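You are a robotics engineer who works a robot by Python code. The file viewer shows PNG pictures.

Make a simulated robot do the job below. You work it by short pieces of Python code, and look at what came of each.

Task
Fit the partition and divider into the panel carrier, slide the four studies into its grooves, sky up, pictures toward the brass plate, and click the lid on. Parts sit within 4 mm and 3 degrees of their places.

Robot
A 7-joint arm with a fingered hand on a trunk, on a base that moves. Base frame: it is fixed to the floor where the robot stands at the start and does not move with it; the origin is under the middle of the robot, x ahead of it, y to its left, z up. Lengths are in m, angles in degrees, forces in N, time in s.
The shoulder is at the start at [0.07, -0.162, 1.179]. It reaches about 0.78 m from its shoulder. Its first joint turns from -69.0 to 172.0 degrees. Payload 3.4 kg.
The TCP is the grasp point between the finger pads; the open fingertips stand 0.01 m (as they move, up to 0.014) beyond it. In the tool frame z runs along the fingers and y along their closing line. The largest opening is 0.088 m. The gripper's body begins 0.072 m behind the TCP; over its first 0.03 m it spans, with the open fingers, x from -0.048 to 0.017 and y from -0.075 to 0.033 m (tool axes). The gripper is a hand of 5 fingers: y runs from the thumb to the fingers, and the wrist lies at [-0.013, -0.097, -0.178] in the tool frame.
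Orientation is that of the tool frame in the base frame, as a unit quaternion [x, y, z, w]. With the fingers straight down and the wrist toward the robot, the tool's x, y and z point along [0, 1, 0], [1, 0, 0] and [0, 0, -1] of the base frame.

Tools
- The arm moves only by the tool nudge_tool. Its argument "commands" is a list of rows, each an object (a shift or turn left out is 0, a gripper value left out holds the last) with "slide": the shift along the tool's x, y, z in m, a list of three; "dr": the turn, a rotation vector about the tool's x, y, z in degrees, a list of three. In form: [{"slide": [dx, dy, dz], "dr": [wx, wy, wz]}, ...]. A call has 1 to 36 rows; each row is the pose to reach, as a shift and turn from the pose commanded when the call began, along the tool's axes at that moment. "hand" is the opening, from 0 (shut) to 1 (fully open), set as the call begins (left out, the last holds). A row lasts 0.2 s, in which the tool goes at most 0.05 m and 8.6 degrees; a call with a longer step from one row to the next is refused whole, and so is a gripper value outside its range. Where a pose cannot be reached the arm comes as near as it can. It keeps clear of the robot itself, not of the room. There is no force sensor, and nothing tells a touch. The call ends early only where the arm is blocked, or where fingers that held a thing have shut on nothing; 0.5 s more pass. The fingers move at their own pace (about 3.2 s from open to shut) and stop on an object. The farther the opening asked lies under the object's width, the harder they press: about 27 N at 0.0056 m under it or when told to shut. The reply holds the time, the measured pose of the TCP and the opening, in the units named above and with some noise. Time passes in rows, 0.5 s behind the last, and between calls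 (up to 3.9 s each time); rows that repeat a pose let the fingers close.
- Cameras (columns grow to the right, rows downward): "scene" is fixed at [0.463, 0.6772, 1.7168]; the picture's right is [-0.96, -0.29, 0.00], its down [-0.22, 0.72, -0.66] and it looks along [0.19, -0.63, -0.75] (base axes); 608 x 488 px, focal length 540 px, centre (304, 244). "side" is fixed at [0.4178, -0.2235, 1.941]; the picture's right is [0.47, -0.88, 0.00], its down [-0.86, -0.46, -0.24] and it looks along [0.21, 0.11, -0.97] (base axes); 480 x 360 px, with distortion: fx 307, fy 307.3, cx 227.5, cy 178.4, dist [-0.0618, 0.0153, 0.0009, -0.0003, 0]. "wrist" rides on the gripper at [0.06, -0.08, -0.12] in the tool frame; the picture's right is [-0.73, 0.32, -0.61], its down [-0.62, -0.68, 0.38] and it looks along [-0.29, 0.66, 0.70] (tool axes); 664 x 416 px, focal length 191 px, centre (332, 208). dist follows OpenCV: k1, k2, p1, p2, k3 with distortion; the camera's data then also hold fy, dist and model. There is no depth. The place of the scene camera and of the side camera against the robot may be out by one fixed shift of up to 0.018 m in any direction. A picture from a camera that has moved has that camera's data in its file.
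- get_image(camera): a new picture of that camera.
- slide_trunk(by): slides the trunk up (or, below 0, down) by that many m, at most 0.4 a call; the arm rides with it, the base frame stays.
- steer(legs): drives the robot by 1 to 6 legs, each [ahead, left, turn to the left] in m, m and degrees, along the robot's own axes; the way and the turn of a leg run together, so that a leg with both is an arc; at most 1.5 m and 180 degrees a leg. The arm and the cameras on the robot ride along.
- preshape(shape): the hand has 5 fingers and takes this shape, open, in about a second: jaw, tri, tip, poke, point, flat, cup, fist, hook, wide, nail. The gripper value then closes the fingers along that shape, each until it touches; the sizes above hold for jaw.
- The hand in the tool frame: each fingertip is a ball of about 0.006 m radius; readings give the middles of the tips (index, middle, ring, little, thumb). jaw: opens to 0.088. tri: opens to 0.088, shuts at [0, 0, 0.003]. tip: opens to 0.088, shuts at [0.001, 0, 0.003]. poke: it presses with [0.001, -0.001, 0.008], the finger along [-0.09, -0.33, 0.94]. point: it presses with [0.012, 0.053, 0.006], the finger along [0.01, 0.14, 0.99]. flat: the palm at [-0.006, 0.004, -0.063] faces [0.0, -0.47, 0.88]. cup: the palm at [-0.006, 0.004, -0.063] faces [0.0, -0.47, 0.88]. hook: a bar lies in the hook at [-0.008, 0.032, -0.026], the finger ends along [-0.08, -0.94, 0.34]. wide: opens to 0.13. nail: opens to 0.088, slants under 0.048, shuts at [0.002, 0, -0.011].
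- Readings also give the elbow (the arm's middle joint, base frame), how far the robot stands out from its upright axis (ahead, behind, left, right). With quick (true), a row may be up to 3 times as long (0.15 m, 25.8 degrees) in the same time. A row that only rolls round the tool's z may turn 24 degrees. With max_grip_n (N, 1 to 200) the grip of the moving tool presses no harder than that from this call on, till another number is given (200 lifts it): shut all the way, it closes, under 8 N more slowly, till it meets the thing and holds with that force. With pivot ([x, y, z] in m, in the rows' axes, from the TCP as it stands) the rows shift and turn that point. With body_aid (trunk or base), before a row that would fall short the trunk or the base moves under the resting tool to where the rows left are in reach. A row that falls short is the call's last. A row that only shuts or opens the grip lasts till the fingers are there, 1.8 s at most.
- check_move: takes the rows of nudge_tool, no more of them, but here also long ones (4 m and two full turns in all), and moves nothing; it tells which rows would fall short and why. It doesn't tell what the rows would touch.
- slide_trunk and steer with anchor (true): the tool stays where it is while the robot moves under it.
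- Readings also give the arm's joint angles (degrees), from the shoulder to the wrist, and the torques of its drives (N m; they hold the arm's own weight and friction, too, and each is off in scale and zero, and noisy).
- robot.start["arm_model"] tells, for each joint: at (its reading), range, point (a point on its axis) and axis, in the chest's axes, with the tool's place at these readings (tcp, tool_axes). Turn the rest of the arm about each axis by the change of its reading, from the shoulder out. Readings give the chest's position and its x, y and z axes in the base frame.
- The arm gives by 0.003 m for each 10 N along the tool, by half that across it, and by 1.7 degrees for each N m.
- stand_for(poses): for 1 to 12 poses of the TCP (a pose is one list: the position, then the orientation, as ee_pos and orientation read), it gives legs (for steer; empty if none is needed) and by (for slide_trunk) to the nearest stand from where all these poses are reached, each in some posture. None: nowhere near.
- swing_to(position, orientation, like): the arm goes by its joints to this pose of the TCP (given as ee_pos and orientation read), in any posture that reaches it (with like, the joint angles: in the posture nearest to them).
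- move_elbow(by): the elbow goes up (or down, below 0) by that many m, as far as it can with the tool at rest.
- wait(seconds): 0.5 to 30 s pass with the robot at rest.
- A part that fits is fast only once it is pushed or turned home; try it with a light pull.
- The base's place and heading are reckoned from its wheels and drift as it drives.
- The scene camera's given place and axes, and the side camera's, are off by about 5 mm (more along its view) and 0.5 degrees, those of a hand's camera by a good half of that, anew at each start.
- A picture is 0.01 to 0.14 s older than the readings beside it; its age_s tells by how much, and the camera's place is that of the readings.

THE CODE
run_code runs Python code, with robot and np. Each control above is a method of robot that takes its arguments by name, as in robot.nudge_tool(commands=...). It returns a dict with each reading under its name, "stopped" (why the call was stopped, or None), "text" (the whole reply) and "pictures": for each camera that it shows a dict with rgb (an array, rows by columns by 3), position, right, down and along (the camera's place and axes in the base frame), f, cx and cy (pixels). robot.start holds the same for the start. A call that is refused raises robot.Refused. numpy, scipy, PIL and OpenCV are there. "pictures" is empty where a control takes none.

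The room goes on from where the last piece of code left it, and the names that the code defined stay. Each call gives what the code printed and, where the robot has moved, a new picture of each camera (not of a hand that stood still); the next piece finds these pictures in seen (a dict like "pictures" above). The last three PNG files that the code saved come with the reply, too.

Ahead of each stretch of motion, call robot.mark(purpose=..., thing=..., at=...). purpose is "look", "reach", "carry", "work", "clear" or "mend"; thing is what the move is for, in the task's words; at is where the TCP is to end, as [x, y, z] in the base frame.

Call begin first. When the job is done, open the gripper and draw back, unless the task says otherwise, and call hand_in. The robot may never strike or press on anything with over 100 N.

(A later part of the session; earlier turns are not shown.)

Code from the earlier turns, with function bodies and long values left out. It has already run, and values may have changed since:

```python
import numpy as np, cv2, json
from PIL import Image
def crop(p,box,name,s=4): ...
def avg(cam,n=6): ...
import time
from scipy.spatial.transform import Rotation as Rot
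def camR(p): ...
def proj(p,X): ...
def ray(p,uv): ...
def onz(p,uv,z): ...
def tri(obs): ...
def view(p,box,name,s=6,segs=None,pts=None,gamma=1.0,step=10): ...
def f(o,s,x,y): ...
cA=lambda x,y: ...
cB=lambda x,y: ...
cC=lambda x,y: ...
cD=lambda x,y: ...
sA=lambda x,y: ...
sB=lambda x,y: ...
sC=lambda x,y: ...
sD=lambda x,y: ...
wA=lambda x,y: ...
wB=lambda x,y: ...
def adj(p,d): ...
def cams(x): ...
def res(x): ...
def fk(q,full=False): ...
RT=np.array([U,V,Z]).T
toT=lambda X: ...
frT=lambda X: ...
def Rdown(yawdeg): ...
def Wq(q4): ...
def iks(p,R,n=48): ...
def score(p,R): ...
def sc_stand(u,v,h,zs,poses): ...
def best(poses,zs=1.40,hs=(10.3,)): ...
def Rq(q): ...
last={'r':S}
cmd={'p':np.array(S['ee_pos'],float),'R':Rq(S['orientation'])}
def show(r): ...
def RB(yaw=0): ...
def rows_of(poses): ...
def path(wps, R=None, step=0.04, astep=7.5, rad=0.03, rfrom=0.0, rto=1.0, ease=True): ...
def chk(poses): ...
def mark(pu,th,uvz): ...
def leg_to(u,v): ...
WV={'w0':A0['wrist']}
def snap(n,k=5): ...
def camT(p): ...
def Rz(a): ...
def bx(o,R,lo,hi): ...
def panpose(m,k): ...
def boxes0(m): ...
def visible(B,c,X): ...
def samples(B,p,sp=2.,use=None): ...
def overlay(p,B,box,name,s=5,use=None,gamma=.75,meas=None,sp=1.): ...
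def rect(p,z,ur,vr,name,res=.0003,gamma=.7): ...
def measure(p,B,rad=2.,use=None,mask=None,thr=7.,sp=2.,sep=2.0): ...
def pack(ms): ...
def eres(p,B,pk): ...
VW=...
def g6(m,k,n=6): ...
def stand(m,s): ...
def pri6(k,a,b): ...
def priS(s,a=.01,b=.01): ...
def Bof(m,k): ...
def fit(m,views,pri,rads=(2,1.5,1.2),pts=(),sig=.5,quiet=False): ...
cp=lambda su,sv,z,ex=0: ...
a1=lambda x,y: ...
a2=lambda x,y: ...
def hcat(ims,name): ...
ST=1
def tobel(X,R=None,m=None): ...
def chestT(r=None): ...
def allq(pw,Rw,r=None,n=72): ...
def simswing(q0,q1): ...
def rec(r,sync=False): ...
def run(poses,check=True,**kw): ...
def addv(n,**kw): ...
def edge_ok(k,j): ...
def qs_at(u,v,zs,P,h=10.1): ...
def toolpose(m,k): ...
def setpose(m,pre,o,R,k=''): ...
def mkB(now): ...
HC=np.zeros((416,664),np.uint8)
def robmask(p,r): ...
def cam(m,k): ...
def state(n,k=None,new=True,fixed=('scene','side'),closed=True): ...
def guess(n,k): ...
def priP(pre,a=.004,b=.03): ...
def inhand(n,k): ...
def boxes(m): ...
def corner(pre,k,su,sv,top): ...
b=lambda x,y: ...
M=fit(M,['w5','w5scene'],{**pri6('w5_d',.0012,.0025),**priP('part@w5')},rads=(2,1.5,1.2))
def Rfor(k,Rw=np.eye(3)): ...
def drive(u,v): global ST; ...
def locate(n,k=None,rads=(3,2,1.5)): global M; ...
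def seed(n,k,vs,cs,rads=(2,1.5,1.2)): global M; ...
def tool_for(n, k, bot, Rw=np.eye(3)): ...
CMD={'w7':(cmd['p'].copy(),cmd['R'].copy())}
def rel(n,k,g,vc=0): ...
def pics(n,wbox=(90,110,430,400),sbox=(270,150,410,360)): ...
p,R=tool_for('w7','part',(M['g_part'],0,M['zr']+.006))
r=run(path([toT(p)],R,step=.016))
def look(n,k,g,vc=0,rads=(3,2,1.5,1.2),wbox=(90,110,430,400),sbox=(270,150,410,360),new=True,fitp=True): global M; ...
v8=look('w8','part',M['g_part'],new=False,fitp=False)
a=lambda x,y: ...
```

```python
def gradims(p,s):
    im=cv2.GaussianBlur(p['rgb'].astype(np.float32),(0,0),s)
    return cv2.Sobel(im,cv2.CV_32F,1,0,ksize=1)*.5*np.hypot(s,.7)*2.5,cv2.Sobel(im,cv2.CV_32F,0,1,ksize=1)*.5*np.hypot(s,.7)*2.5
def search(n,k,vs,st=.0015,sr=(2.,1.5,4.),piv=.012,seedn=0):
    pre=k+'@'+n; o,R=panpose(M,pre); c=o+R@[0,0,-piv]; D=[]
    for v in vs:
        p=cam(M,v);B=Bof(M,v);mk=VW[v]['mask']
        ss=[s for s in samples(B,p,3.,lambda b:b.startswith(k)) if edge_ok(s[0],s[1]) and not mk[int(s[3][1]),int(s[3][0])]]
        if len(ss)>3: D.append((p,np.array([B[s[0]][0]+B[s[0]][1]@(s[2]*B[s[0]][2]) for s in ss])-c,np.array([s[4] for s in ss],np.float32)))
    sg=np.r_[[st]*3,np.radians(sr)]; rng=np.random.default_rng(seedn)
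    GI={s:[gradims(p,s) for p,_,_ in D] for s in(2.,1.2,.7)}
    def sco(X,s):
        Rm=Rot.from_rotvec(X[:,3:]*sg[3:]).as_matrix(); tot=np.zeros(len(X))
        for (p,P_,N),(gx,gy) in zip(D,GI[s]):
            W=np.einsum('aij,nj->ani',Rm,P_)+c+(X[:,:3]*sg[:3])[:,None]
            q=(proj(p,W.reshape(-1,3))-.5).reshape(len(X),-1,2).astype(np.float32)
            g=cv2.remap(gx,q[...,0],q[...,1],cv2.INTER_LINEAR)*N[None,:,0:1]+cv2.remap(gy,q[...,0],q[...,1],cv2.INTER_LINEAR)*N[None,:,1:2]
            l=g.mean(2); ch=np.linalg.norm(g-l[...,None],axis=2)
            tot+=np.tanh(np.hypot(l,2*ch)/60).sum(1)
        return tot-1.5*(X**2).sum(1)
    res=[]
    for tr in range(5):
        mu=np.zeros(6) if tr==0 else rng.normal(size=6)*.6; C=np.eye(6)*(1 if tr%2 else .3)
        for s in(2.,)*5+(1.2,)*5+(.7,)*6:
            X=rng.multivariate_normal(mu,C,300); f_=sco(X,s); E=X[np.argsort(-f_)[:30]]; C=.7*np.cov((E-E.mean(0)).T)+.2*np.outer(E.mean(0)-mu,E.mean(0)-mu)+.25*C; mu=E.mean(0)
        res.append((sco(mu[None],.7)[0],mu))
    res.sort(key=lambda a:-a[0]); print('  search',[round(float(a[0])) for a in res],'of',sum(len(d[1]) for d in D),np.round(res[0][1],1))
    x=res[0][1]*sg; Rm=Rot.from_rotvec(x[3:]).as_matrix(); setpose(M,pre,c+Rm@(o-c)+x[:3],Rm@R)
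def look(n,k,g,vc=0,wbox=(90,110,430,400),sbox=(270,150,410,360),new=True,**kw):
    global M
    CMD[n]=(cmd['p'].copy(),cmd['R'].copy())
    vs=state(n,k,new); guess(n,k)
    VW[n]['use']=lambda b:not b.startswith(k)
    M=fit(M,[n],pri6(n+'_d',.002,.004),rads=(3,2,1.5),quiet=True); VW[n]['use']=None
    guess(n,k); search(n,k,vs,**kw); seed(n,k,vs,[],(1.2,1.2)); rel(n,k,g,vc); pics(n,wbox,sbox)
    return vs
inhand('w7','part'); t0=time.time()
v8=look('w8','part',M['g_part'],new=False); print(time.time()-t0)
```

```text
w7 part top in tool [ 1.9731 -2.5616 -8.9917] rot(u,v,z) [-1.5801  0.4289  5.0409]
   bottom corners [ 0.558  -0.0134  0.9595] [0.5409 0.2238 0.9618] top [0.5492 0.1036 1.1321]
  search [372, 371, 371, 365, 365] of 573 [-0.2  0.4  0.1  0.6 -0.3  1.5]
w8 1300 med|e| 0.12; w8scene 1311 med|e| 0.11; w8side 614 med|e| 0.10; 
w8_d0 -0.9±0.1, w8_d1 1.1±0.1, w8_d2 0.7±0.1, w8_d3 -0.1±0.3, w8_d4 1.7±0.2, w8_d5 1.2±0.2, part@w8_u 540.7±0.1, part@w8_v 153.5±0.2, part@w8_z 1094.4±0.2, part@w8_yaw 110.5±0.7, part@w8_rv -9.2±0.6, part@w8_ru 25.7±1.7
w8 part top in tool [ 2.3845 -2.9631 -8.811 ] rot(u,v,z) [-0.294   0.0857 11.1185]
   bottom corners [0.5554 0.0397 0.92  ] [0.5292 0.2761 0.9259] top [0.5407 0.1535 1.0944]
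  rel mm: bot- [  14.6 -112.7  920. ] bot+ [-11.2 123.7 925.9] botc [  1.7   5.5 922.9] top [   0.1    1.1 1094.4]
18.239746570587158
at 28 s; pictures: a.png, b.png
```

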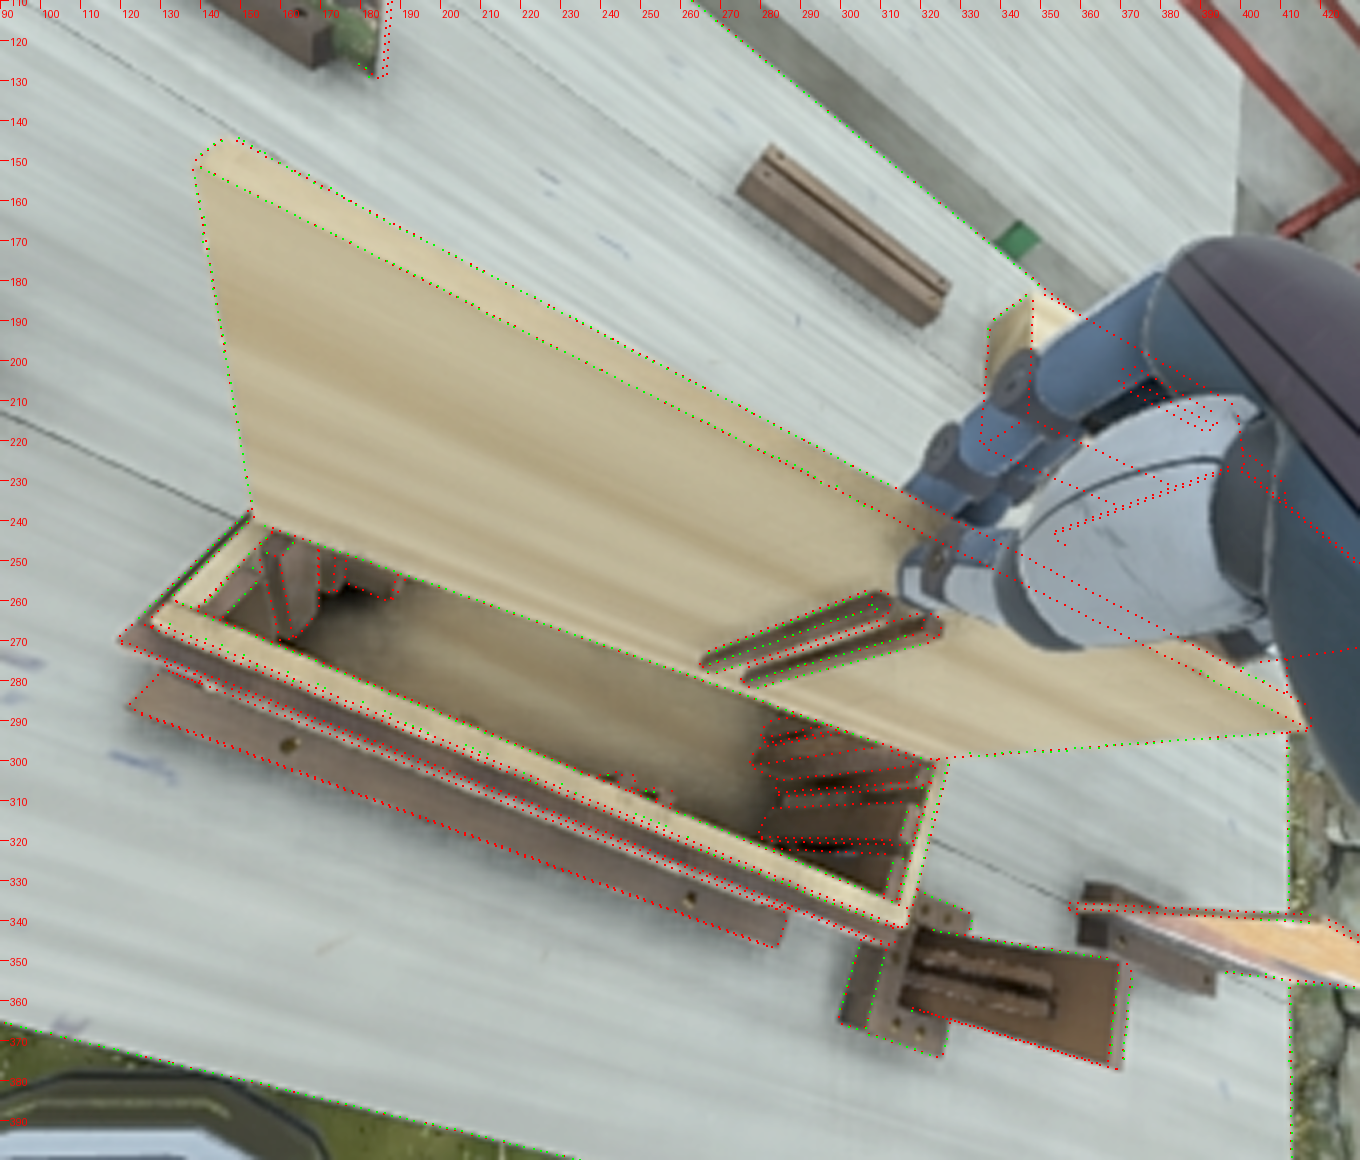

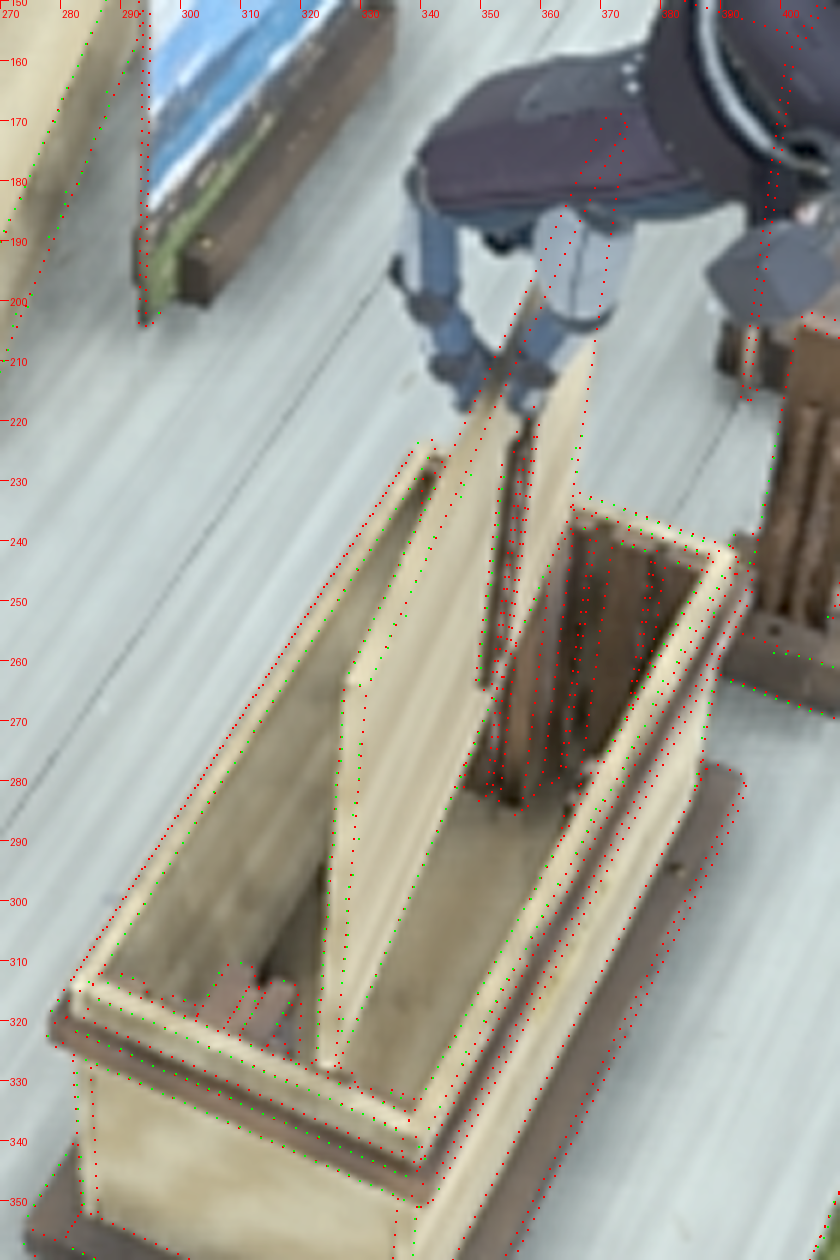

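```python
p,R=tool_for('w8','part',(M['g_part'],0,M['zr']+.004))
r=run(path([toT(p)],R,step=.01,astep=2.2)); print(r['fingertips'])
v9=look('w9','part',M['g_part'])
```

```text
t 28.9 stop None uvz [0.5437 0.1521 1.0822] yaw,rv,ru [-11.14  -0.     0.32] w 0.0003 
  q [71.7, 35.9, -101.6, 106.1, 31.4, -80.5, 105.4] tau [12.64, 0.28, 4.69, 1.3, -0.54, -0.07, 0.07] base [0.0541, 0.1652, 0.1] chest [0.0563, 0.1624, 1.4346]
  EXTRA {"joints allow a turn about the tool's z of": [90.0, -70.0]}
[[0.0076, 0.006, 0.0036], [-0.008, 0.0085, 0.0048], [-0.0207, -0.0038, -0.0548], [-0.0306, -0.0052, -0.0588], [-0.0011, -0.006, 0.003]]
w9 cam in tool [ 0.0601 -0.0794 -0.1202] [-39.3737  45.7328 136.1918]
  search [363, 363, 363, 362, 362] of 566 [ 0.  -0.4  0.1 -0.3  0.2 -1.3]
w9 1379 med|e| 0.11; w9scene 1281 med|e| 0.11; w9side 601 med|e| 0.10; 
w9_d0 -1.1±0.1, w9_d1 -0.6±0.1, w9_d2 1.3±0.1, w9_d3 -0.7±0.4, w9_d4 4.3±0.3, w9_d5 3.2±0.2, part@w9_u 541.2±0.1, part@w9_v 150.6±0.2, part@w9_z 1092.5±0.2, part@w9_yaw -90.1±0.8, part@w9_rv 7.2±0.7, part@w9_ru -7.1±1.6
w9 part top in tool [ 1.7759 -2.7486 -8.9053] rot(u,v,z) [-0.7925  0.182   5.8862]
   bottom corners [0.5292 0.031  0.9219] [0.5506 0.2679 0.9201] top [0.5412 0.1506 1.0925]
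  rel mm: bot- [ -11.6 -121.4  921.9] bot+ [ 10.2 115.4 920.1] botc [ -0.7  -3.  921. ] top [   0.5   -1.8 1092.5]
at 29 s; pictures: scene, wrist, side, a.png, b.png
```

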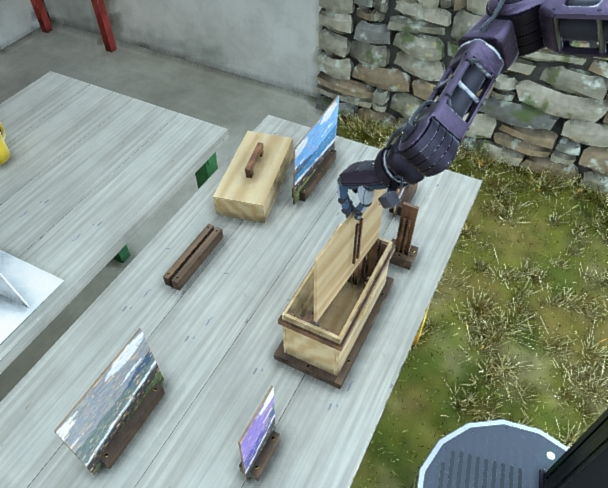

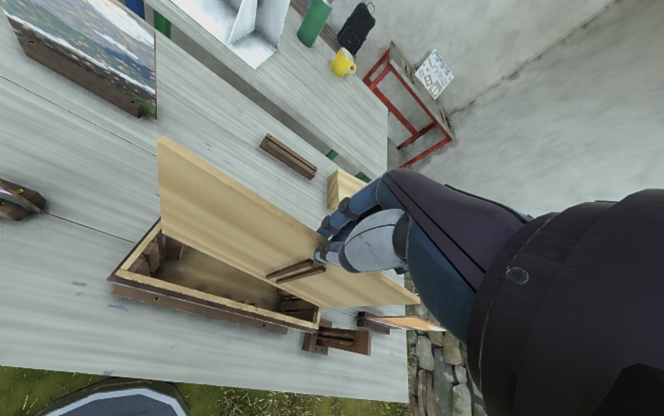

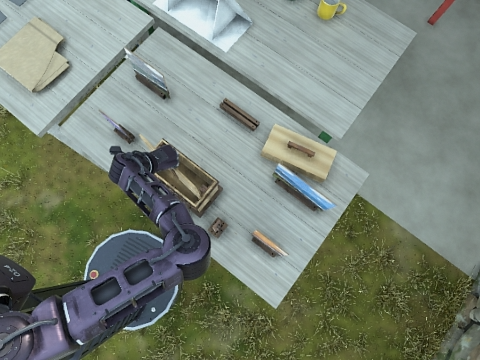

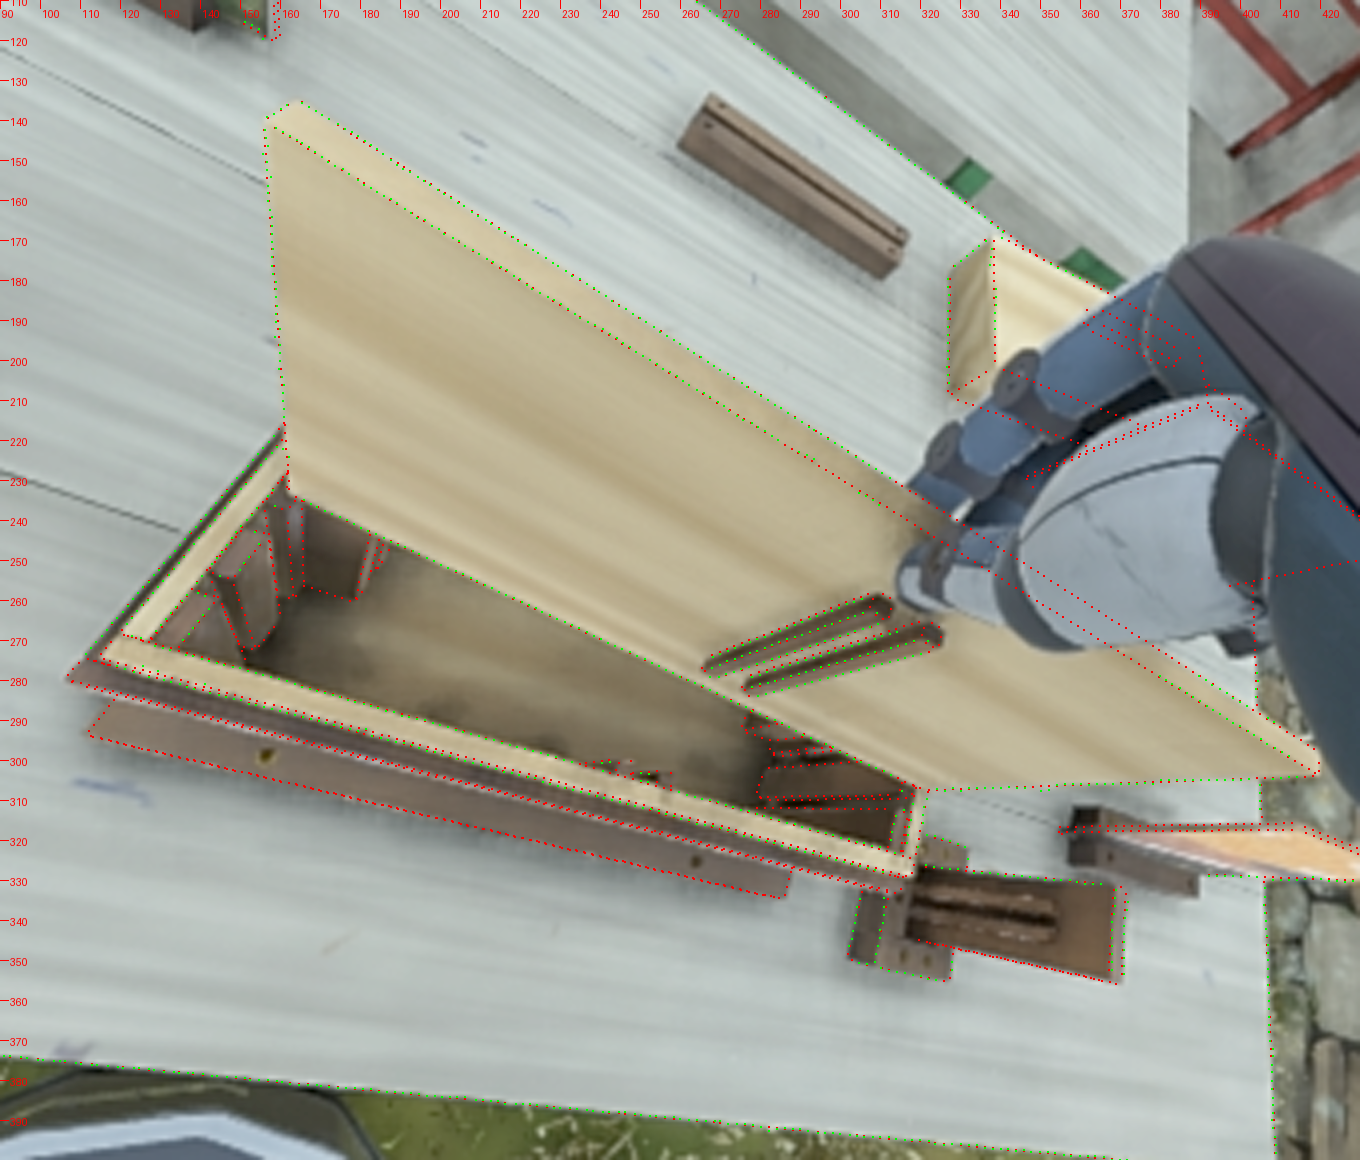

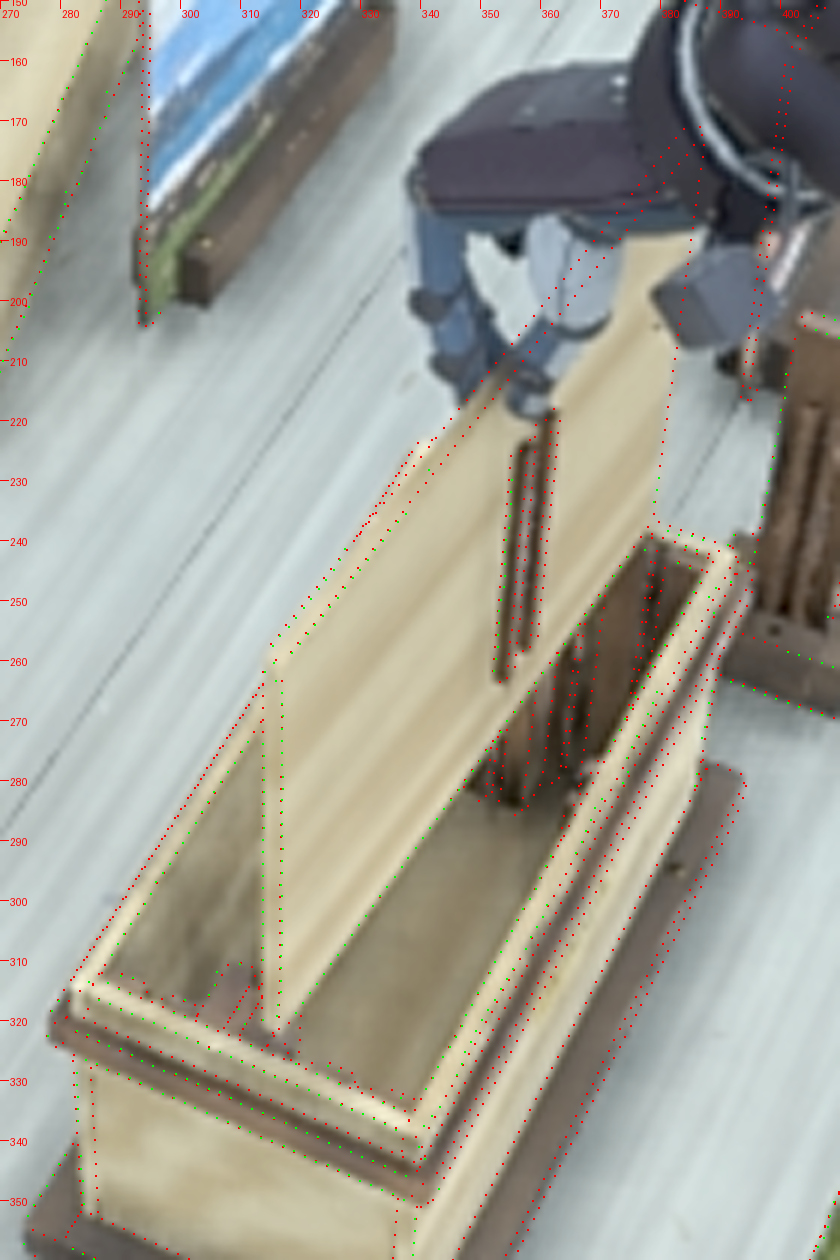

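```python
def quick(k,nref,im=None):
    # in-hand pose from the hand camera alone; returns rotation change (deg) about u,v,z against view nref
    im=robot.get_image(camera='wrist')['pictures']['wrist']['rgb'] if im is None else im
    p=dict(cam(M,nref)); p['rgb']=im; B=Bof(M,nref); o,R=panpose(M,k+'@'+nref); c=o+R@[0,0,-.012]
    ss=[s for s in samples(B,p,3.,lambda b:b.startswith(k)) if edge_ok(s[0],s[1]) and not HC[int(s[3][1]),int(s[3][0])]]
    P_=np.array([B[s[0]][0]+B[s[0]][1]@(s[2]*B[s[0]][2]) for s in ss])-c; N=np.array([s[4] for s in ss],np.float32)
    sg=np.r_[[.0003]*3,np.radians([2,1.5,5])]; rng=np.random.default_rng(0); GI={s:gradims(p,s) for s in(2.,1.2,.7)}
    def sco(X,s):
        gx,gy=GI[s]; W=np.einsum('aij,nj->ani',Rot.from_rotvec(X[:,3:]*sg[3:]).as_matrix(),P_)+c+(X[:,:3]*sg[:3])[:,None]
        q=(proj(p,W.reshape(-1,3))-.5).reshape(len(X),-1,2).astype(np.float32)
        g=cv2.remap(gx,q[...,0],q[...,1],cv2.INTER_LINEAR)*N[None,:,0:1]+cv2.remap(gy,q[...,0],q[...,1],cv2.INTER_LINEAR)*N[None,:,1:2]
        l=g.mean(2); return np.tanh(np.hypot(l,2*np.linalg.norm(g-l[...,None],axis=2))/60).sum(1)-1.*(X**2).sum(1)
    res=[]
    for tr in range(3):
        mu=np.zeros(6);C=np.eye(6)
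        for s in(2.,)*5+(1.2,)*4+(.7,)*5:
            X=rng.multivariate_normal(mu,C,300);E=X[np.argsort(-sco(X,s))[:25]];C=.7*np.cov(E.T)+.2*np.outer(E.mean(0)-mu,E.mean(0)-mu)+.2*C;mu=E.mean(0)
        res.append((sco(mu[None],.7)[0],mu))
    s,mu=max(res,key=lambda a:a[0]); return np.degrees(mu[3:]*sg[3:]).round(2),round(float(s/len(ss)),2)
print(quick('part','w9'))
for i in range(3):
    r=robot.wait(seconds=.5); last['r']=r; print(r['t'],r['width'],r['fingertips'][0],r['fingertips'][1],r['fingertips'][4],quick('part','w9'))
```

```text
(array([-0.05,  0.05, -0.02]), 0.67)
29.4 0.0003 [0.0066, 0.0057, 0.0033] [-0.008, 0.0085, 0.0048] [-0.0011, -0.006, 0.003] (array([-0.26, -0.1 ,  0.06]), 0.64)
29.9 0.0003 [0.0066, 0.0057, 0.0033] [-0.008, 0.0085, 0.0048] [-0.0011, -0.006, 0.003] (array([-0.12, -0.08,  0.39]), 0.69)
30.4 0.0003 [0.0066, 0.0057, 0.0033] [-0.008, 0.0085, 0.0048] [-0.0011, -0.006, 0.003] (array([-0.12, -0.06,  0.39]), 0.67)
at 30 s; pictures: scene, wrist, side
```

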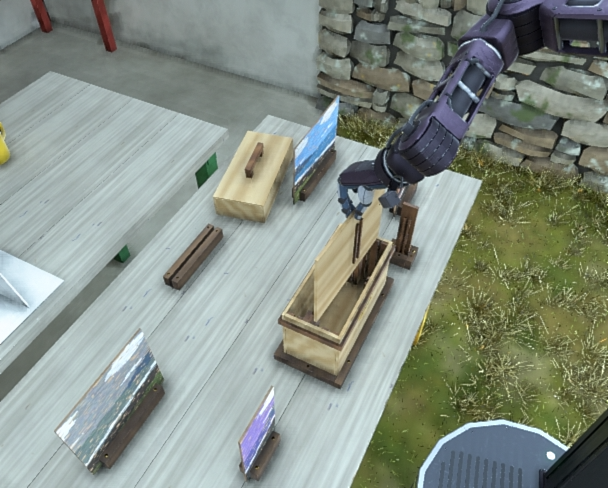

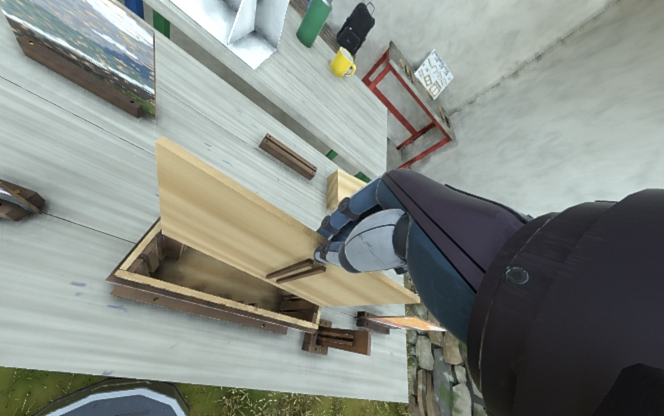

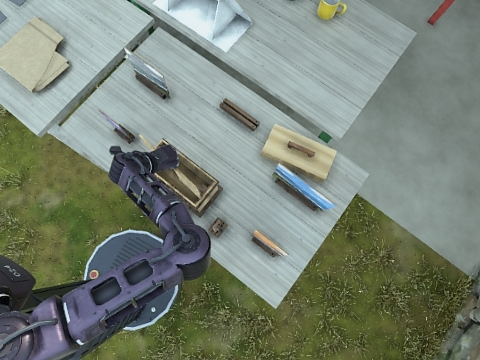

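```python
v=look('w10','part',M['g_part'],sr=(1,1,1))
p,R=tool_for('w10','part',(M['g_part'],0,M['zr']+.003))
r=run(path([toT(p)],R,step=.01,astep=1.3)); print(r['fingertips'])
v=look('w11','part',M['g_part'])
```

```text
w10 cam in tool [ 0.0602 -0.0793 -0.1202] [-39.4463  45.6762 136.2182]
  search [377, 377, 377, 377, 377] of 574 [-0.  -0.   0.1 -0.1 -0.   0.4]
w10 1387 med|e| 0.10; w10scene 1271 med|e| 0.10; w10side 597 med|e| 0.10; 
w10_d0 -0.8±0.1, w10_d1 -0.9±0.1, w10_d2 1.3±0.1, w10_d3 -0.7±0.4, w10_d4 3.1±0.3, w10_d5 1.4±0.2, part@w10_u 541.4±0.1, part@w10_v 150.3±0.2, part@w10_z 1092.6±0.2, part@w10_yaw -84.5±0.8, part@w10_rv 4.9±0.7, part@w10_ru -9.4±1.6
w10 part top in tool [ 1.8393 -2.7657 -8.8041] rot(u,v,z) [-0.8659  0.0797  6.2678]
   bottom corners [0.5305 0.0302 0.9223] [0.5506 0.2672 0.92  ] top [0.5414 0.1503 1.0926]
  rel mm: bot- [ -10.4 -122.2  922.3] bot+ [ 10.1 114.8 920. ] botc [ -0.1  -3.7 921.1] top [   0.7   -2.1 1092.6]
t 31.9 stop None uvz [0.5429 0.1553 1.0816] yaw,rv,ru [-6.12 -0.22  0.58] w 0.0003 
  q [78.0, 35.6, -110.4, 107.1, 32.4, -73.9, 107.2] tau [12.03, 0.63, 4.69, 1.09, -0.67, -0.04, -0.02] base [0.0541, 0.1652, 0.1] chest [0.0556, 0.1624, 1.4328]
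  EXTRA {"joints allow a turn about the tool's z of": [100.0, -70.0]}
[[0.0066, 0.0057, 0.0033], [-0.008, 0.0085, 0.0048], [-0.0207, -0.0038, -0.0548], [-0.0306, -0.0052, -0.0588], [-0.0011, -0.006, 0.003]]
w11 cam in tool [ 0.0598 -0.0788 -0.1199] [-39.5463  45.6435 136.062 ]
  search [376, 376, 376, 376, 376] of 572 [-0.1 -0.1  0.3  0.2  0.1  0. ]
w11 1353 med|e| 0.11; w11scene 1309 med|e| 0.10; w11side 575 med|e| 0.10; 
w11_d0 -2.0±0.1, w11_d1 0.0±0.1, w11_d2 1.5±0.1, w11_d3 0.7±0.3, w11_d4 1.9±0.2, w11_d5 1.4±0.2, part@w11_u 539.9±0.1, part@w11_v 153.6±0.2, part@w11_z 1091.9±0.2, part@w11_yaw 3.6±0.8, part@w11_rv 1.1±0.6, part@w11_ru -2.0±1.6
w11 part top in tool [ 1.7662 -2.7542 -8.8438] rot(u,v,z) [-0.6465  0.223   6.2921]
   bottom corners [0.5401 0.0343 0.9206] [0.5392 0.2722 0.9201] top [0.5399 0.1536 1.0919]
  rel mm: bot- [  -0.8 -118.1  920.6] bot+ [ -1.2 119.8 920.1] botc [ -1.    0.8 920.4] top [  -0.8    1.2 1091.9]
at 32 s; pictures: scene, wrist, side, a.png, b.png
```

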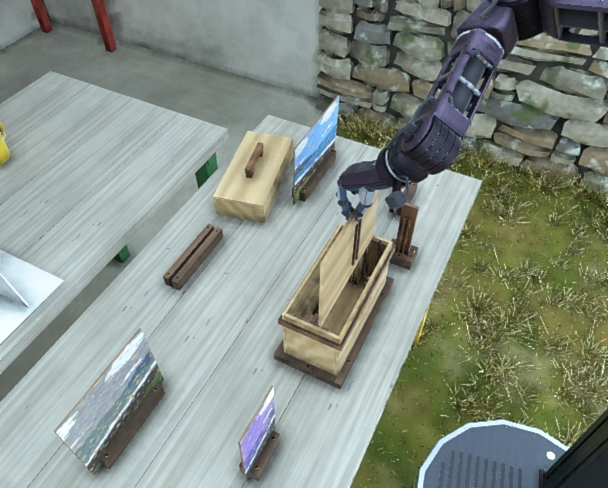

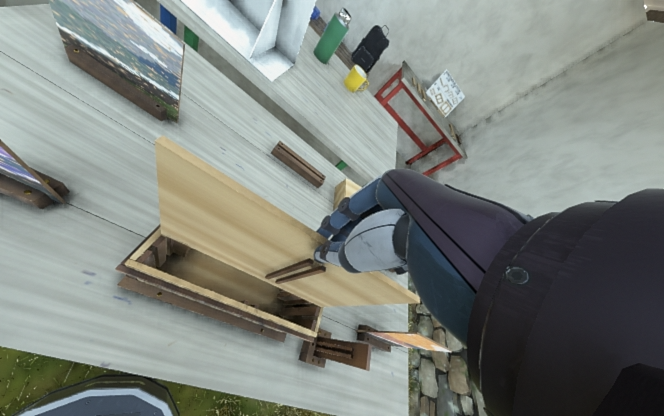

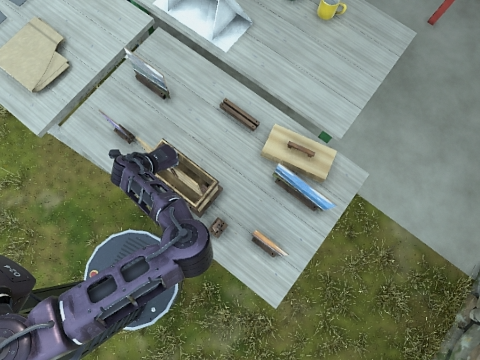

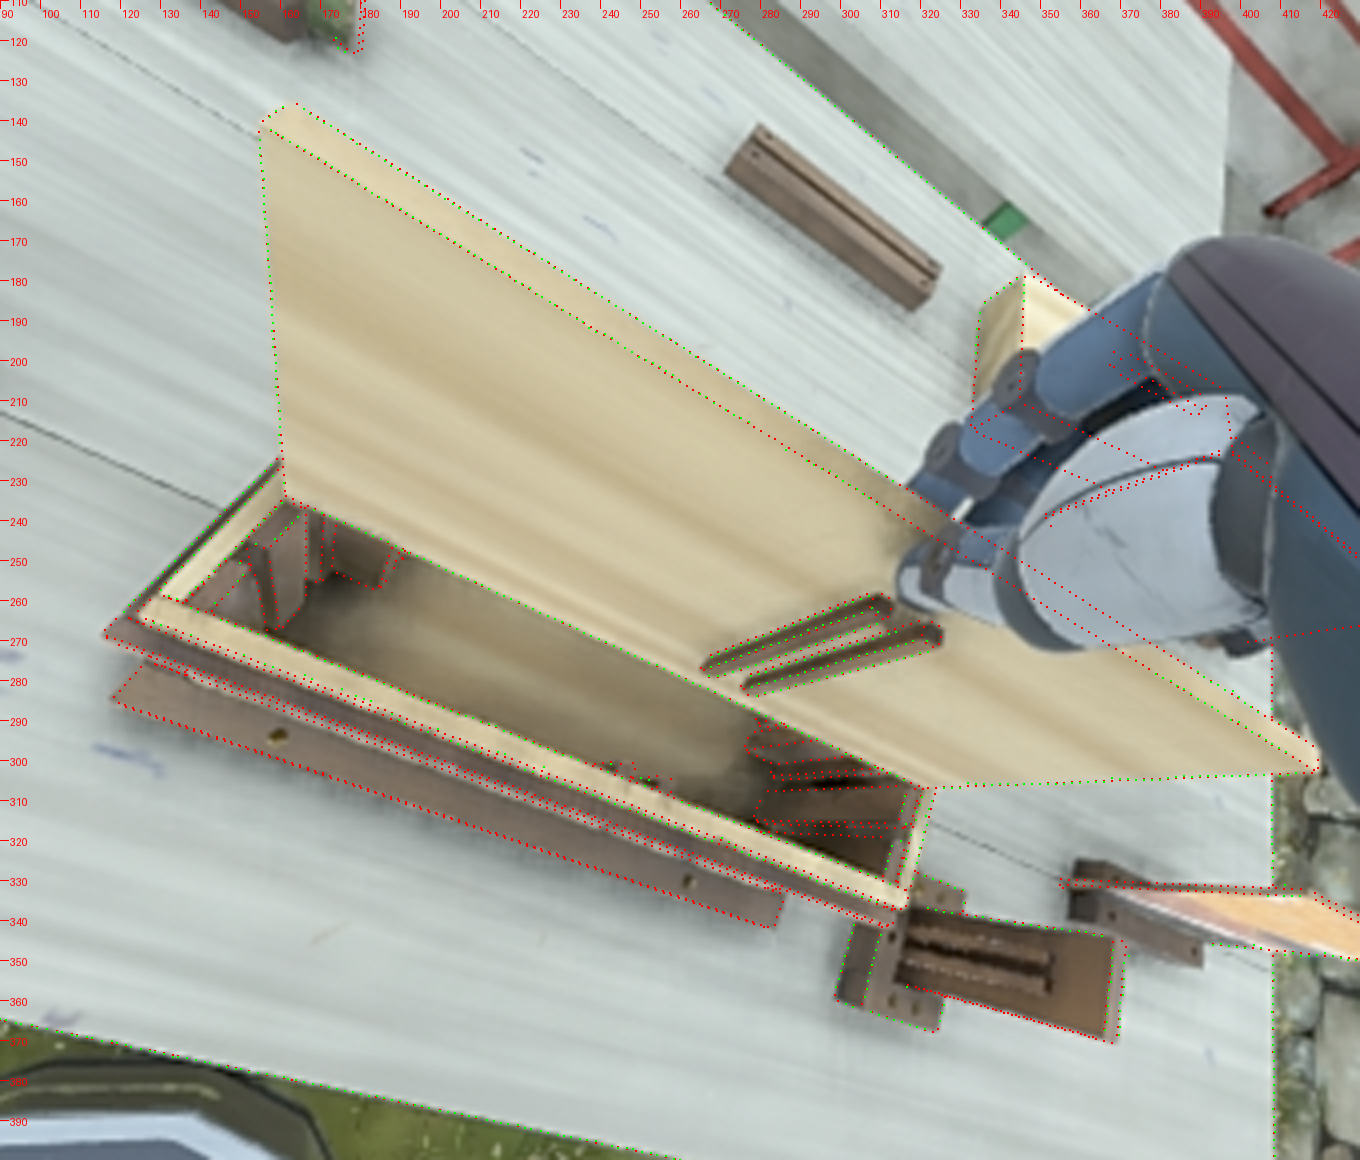

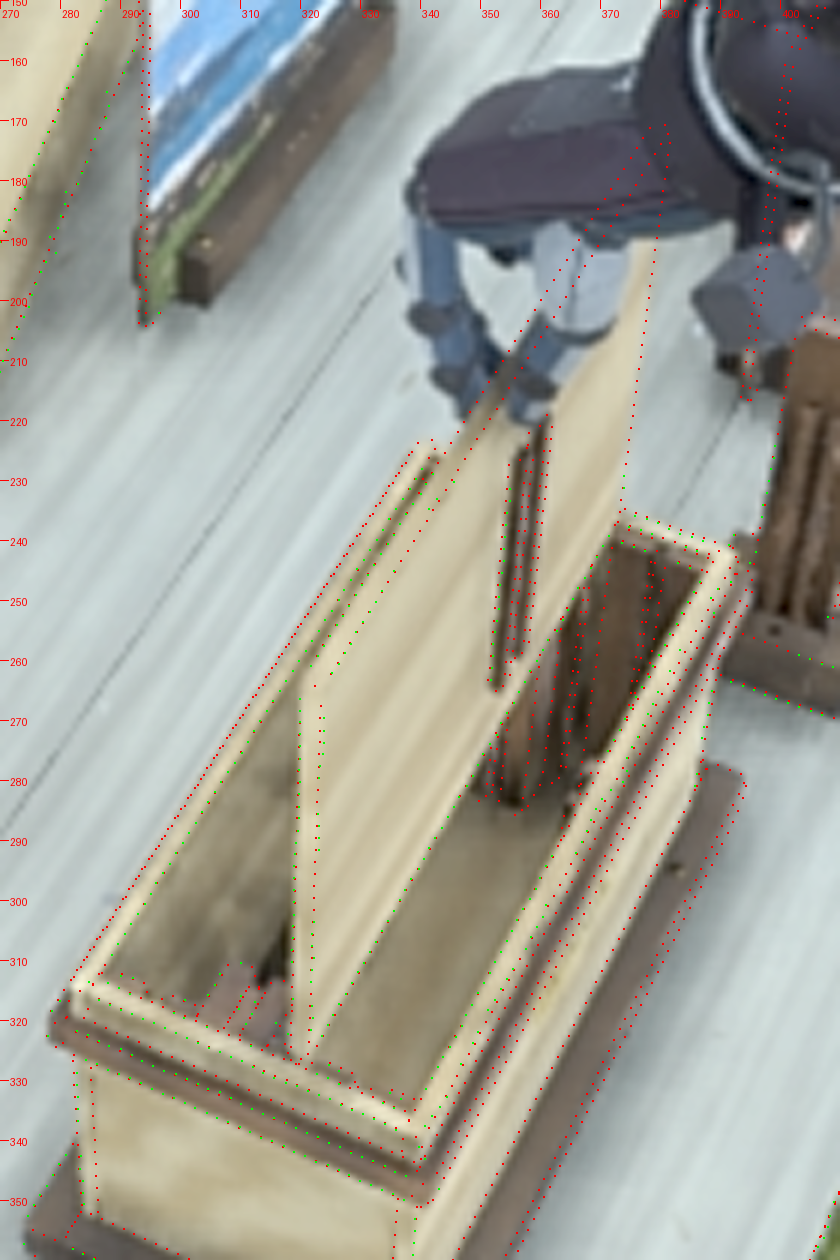

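```python
ps=[tool_for('w11','part',(M['g_part'],0,M['zr']+dz)) for dz in(.0025,.0005,-.003,-.0065)]
r=run(ps); print(r['fingertips'])
v=look('w12','part',M['g_part'])
```

```text
t 33.1 stop None uvz [0.5423 0.1558 1.0727] yaw,rv,ru [-6.12 -0.22  0.58] w 0.0003 
  q [76.7, 35.3, -110.5, 105.8, 31.2, -73.1, 107.4] tau [11.1, 1.84, 3.54, 0.34, -0.42, -0.35, -0.01] base [0.0541, 0.1652, 0.1] chest [0.0556, 0.1623, 1.4336]
  EXTRA {"joints allow a turn about the tool's z of": [100.0, -70.0]}
[[0.0066, 0.0057, 0.0033], [-0.008, 0.0085, 0.0048], [-0.0207, -0.0038, -0.0548], [-0.0306, -0.0052, -0.0588], [-0.0011, -0.006, 0.003]]
w12 cam in tool [ 0.0594 -0.078  -0.12  ] [-39.3826  45.5879 135.9659]
  search [359, 359, 359, 359, 305] of 568 [ 0.  -0.1  0.2 -0.5 -0.2 -0. ]
w12 1301 med|e| 0.13; w12scene 1292 med|e| 0.10; w12side 579 med|e| 0.10; 
w12_d0 -2.3±0.1, w12_d1 -0.5±0.1, w12_d2 1.1±0.1, w12_d3 2.1±0.4, w12_d4 0.9±0.3, w12_d5 0.1±0.2, part@w12_u 539.8±0.1, part@w12_v 153.8±0.2, part@w12_z 1082.7±0.2, part@w12_yaw 2.1±0.7, part@w12_rv -7.5±0.6, part@w12_ru -17.9±1.6
w12 part top in tool [ 2.1008 -2.8665 -8.9921] rot(u,v,z) [-1.6584 -0.3342  6.1297]
   bottom corners [0.5413 0.0318 0.9133] [0.5408 0.2696 0.9091] top [0.5398 0.1538 1.0827]
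  rel mm: bot- [   0.4 -120.6  913.3] bot+ [  0.4 117.2 909.1] botc [  0.4  -1.7 911.2] top [  -0.9    1.4 1082.7]
at 33 s; pictures: scene, wrist, side, a.png, b.png
```

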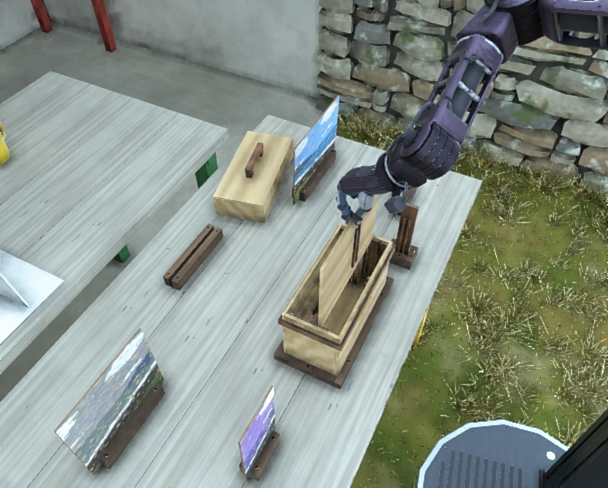

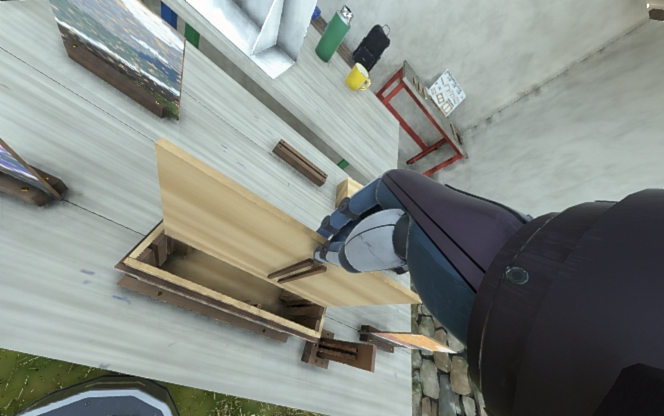

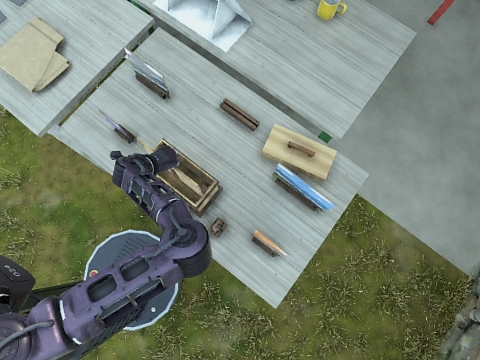

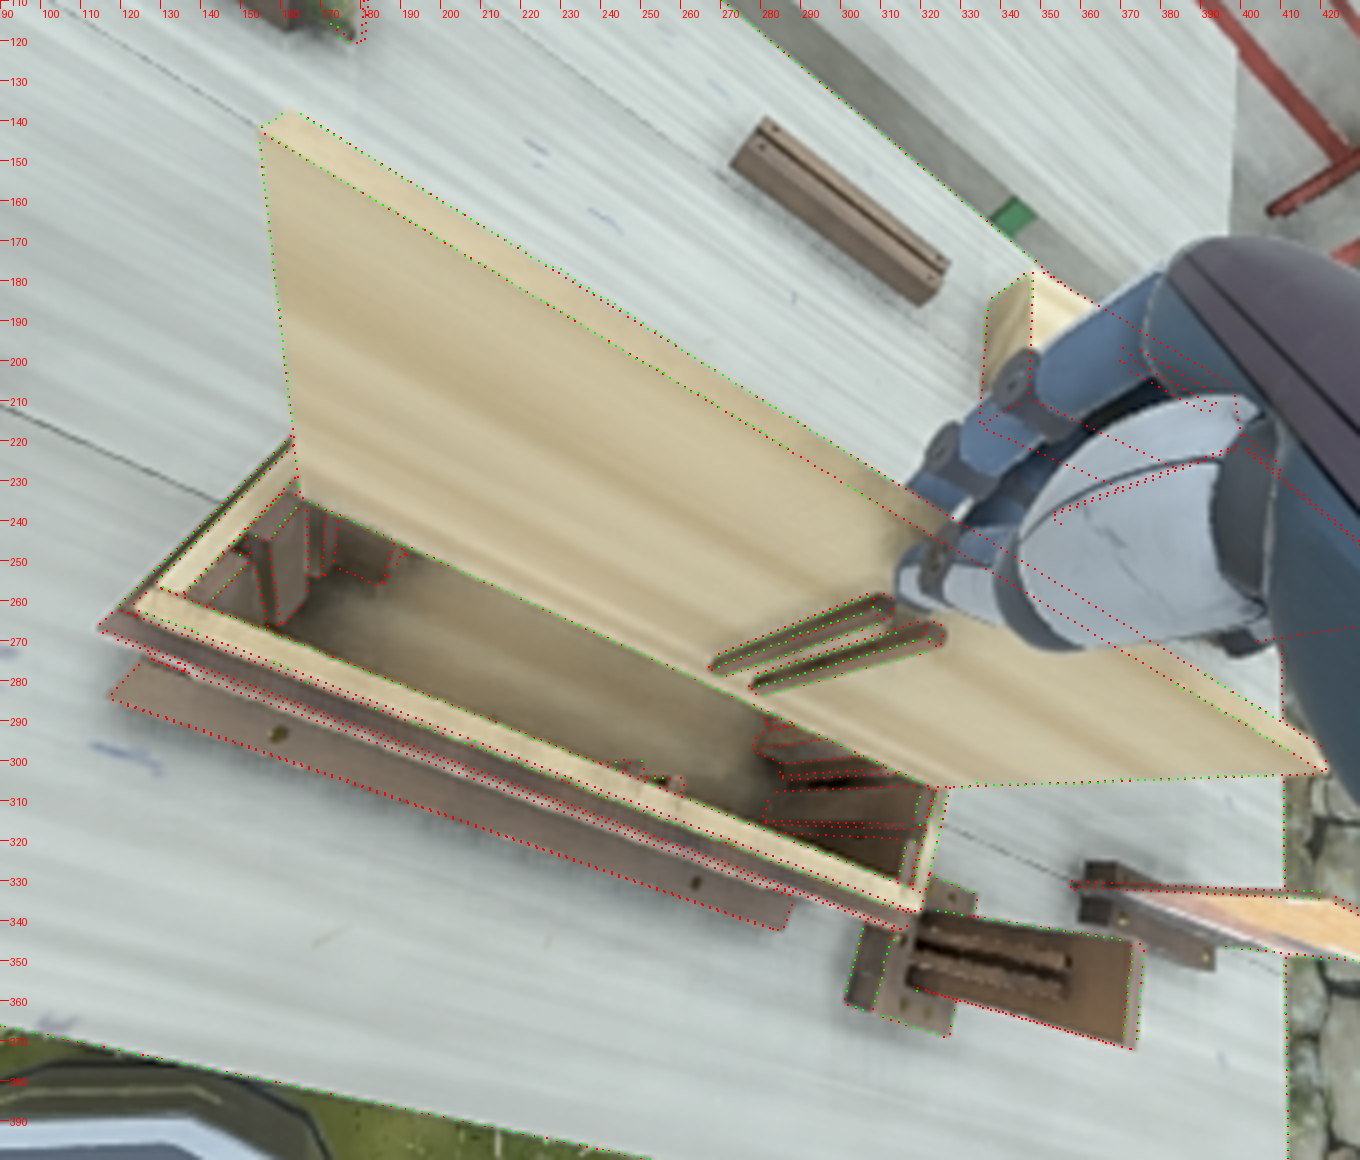

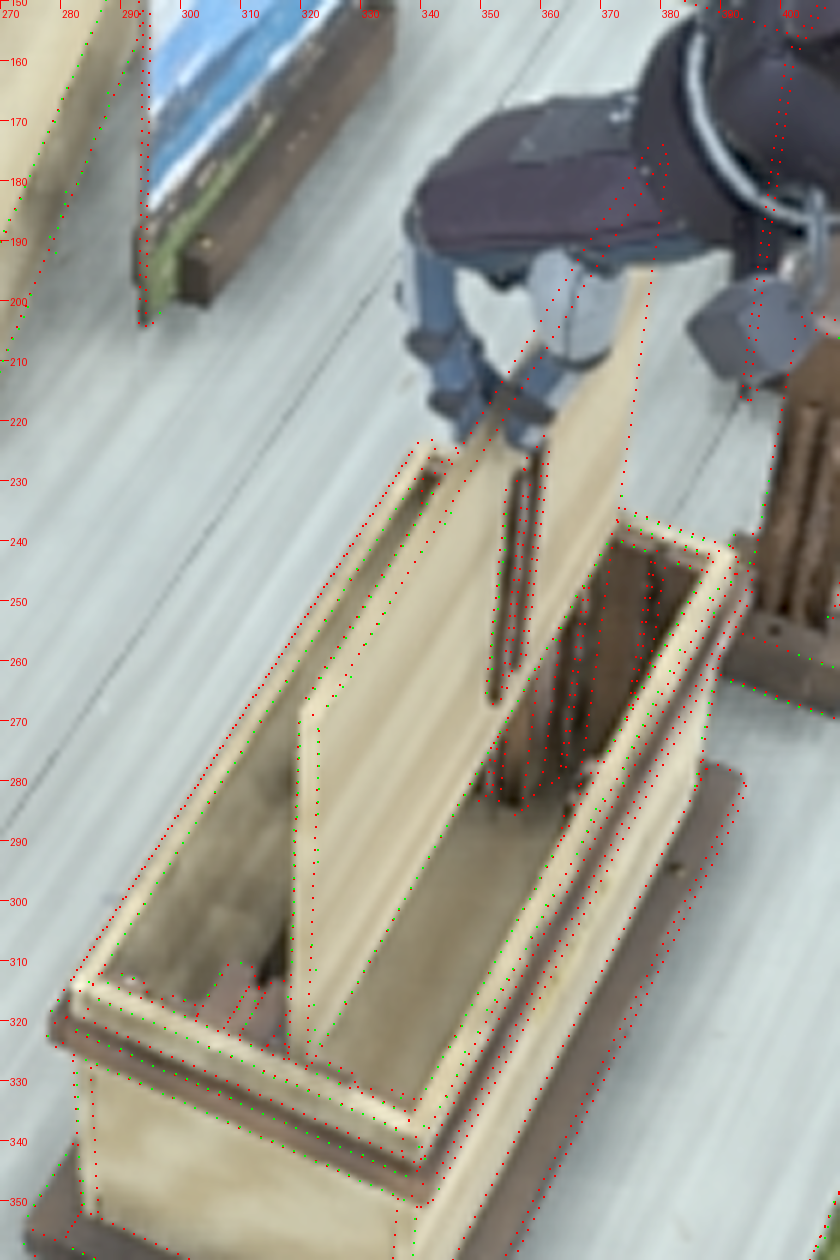

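```python
print(toT(cmd['p']))
def dmove(ds,**kw):
    return run([(cmd['p']+frT(d),cmd['R']) for d in ds],**kw)
r=dmove([(.0005,-.001,-.001),(.0005,-.001,-.003),(.0005,-.001,-.005)]); print(toT(cmd['p']),r['fingertips'])
v=look('w13','part',M['g_part'])
```

```text
[0.5424 0.152  1.0714]
t 33.9 stop None uvz [0.5443 0.1564 1.0711] yaw,rv,ru [-5.96 -0.3   0.66] w 0.0003 
  q [76.4, 35.2, -110.4, 105.1, 30.9, -72.5, 107.3] tau [8.72, 2.81, 1.84, -0.2, 0.11, -1.03, -0.08] base [0.0541, 0.1652, 0.1] chest [0.0549, 0.1639, 1.4336]
  EXTRA {"joints allow a turn about the tool's z of": [100.0, -70.0]}
[0.5429 0.151  1.0664] [[0.0084, 0.006, 0.003], [-0.0084, 0.0071, 0.0038], [-0.0207, -0.0038, -0.0548], [-0.0306, -0.0052, -0.0588], [0.0004, -0.0051, 0.0026]]
w13 cam in tool [ 0.0594 -0.0788 -0.1183] [-39.44    45.7985 136.0842]
  search [343, 343, 343, 343, 343] of 555 [-0.1  0.6  0.2 -0.3  0.5 -0. ]
w13 1296 med|e| 0.13; w13scene 1307 med|e| 0.10; w13side 585 med|e| 0.10; 
w13_d0 -1.7±0.1, w13_d1 -0.1±0.1, w13_d2 2.4±0.1, w13_d3 0.3±0.4, w13_d4 2.7±0.3, w13_d5 0.3±0.2, part@w13_u 541.5±0.1, part@w13_v 156.1±0.2, part@w13_z 1081.0±0.2, part@w13_yaw 0.4±0.8, part@w13_rv 1.5±0.6, part@w13_ru -32.2±1.7
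w13 part top in tool [ 3.4672 -3.0313 -9.1884] rot(u,v,z) [-2.5454  0.2768  5.9971]
   bottom corners [0.5412 0.0317 0.9134] [0.5411 0.2695 0.9058] top [0.5415 0.1561 1.081 ]
  rel mm: bot- [   0.4 -120.7  913.4] bot+ [  0.7 117.1 905.8] botc [  0.6  -1.8 909.6] top [   0.8    3.7 1081. ]
at 34 s; pictures: scene, wrist, side, a.png, b.png
```

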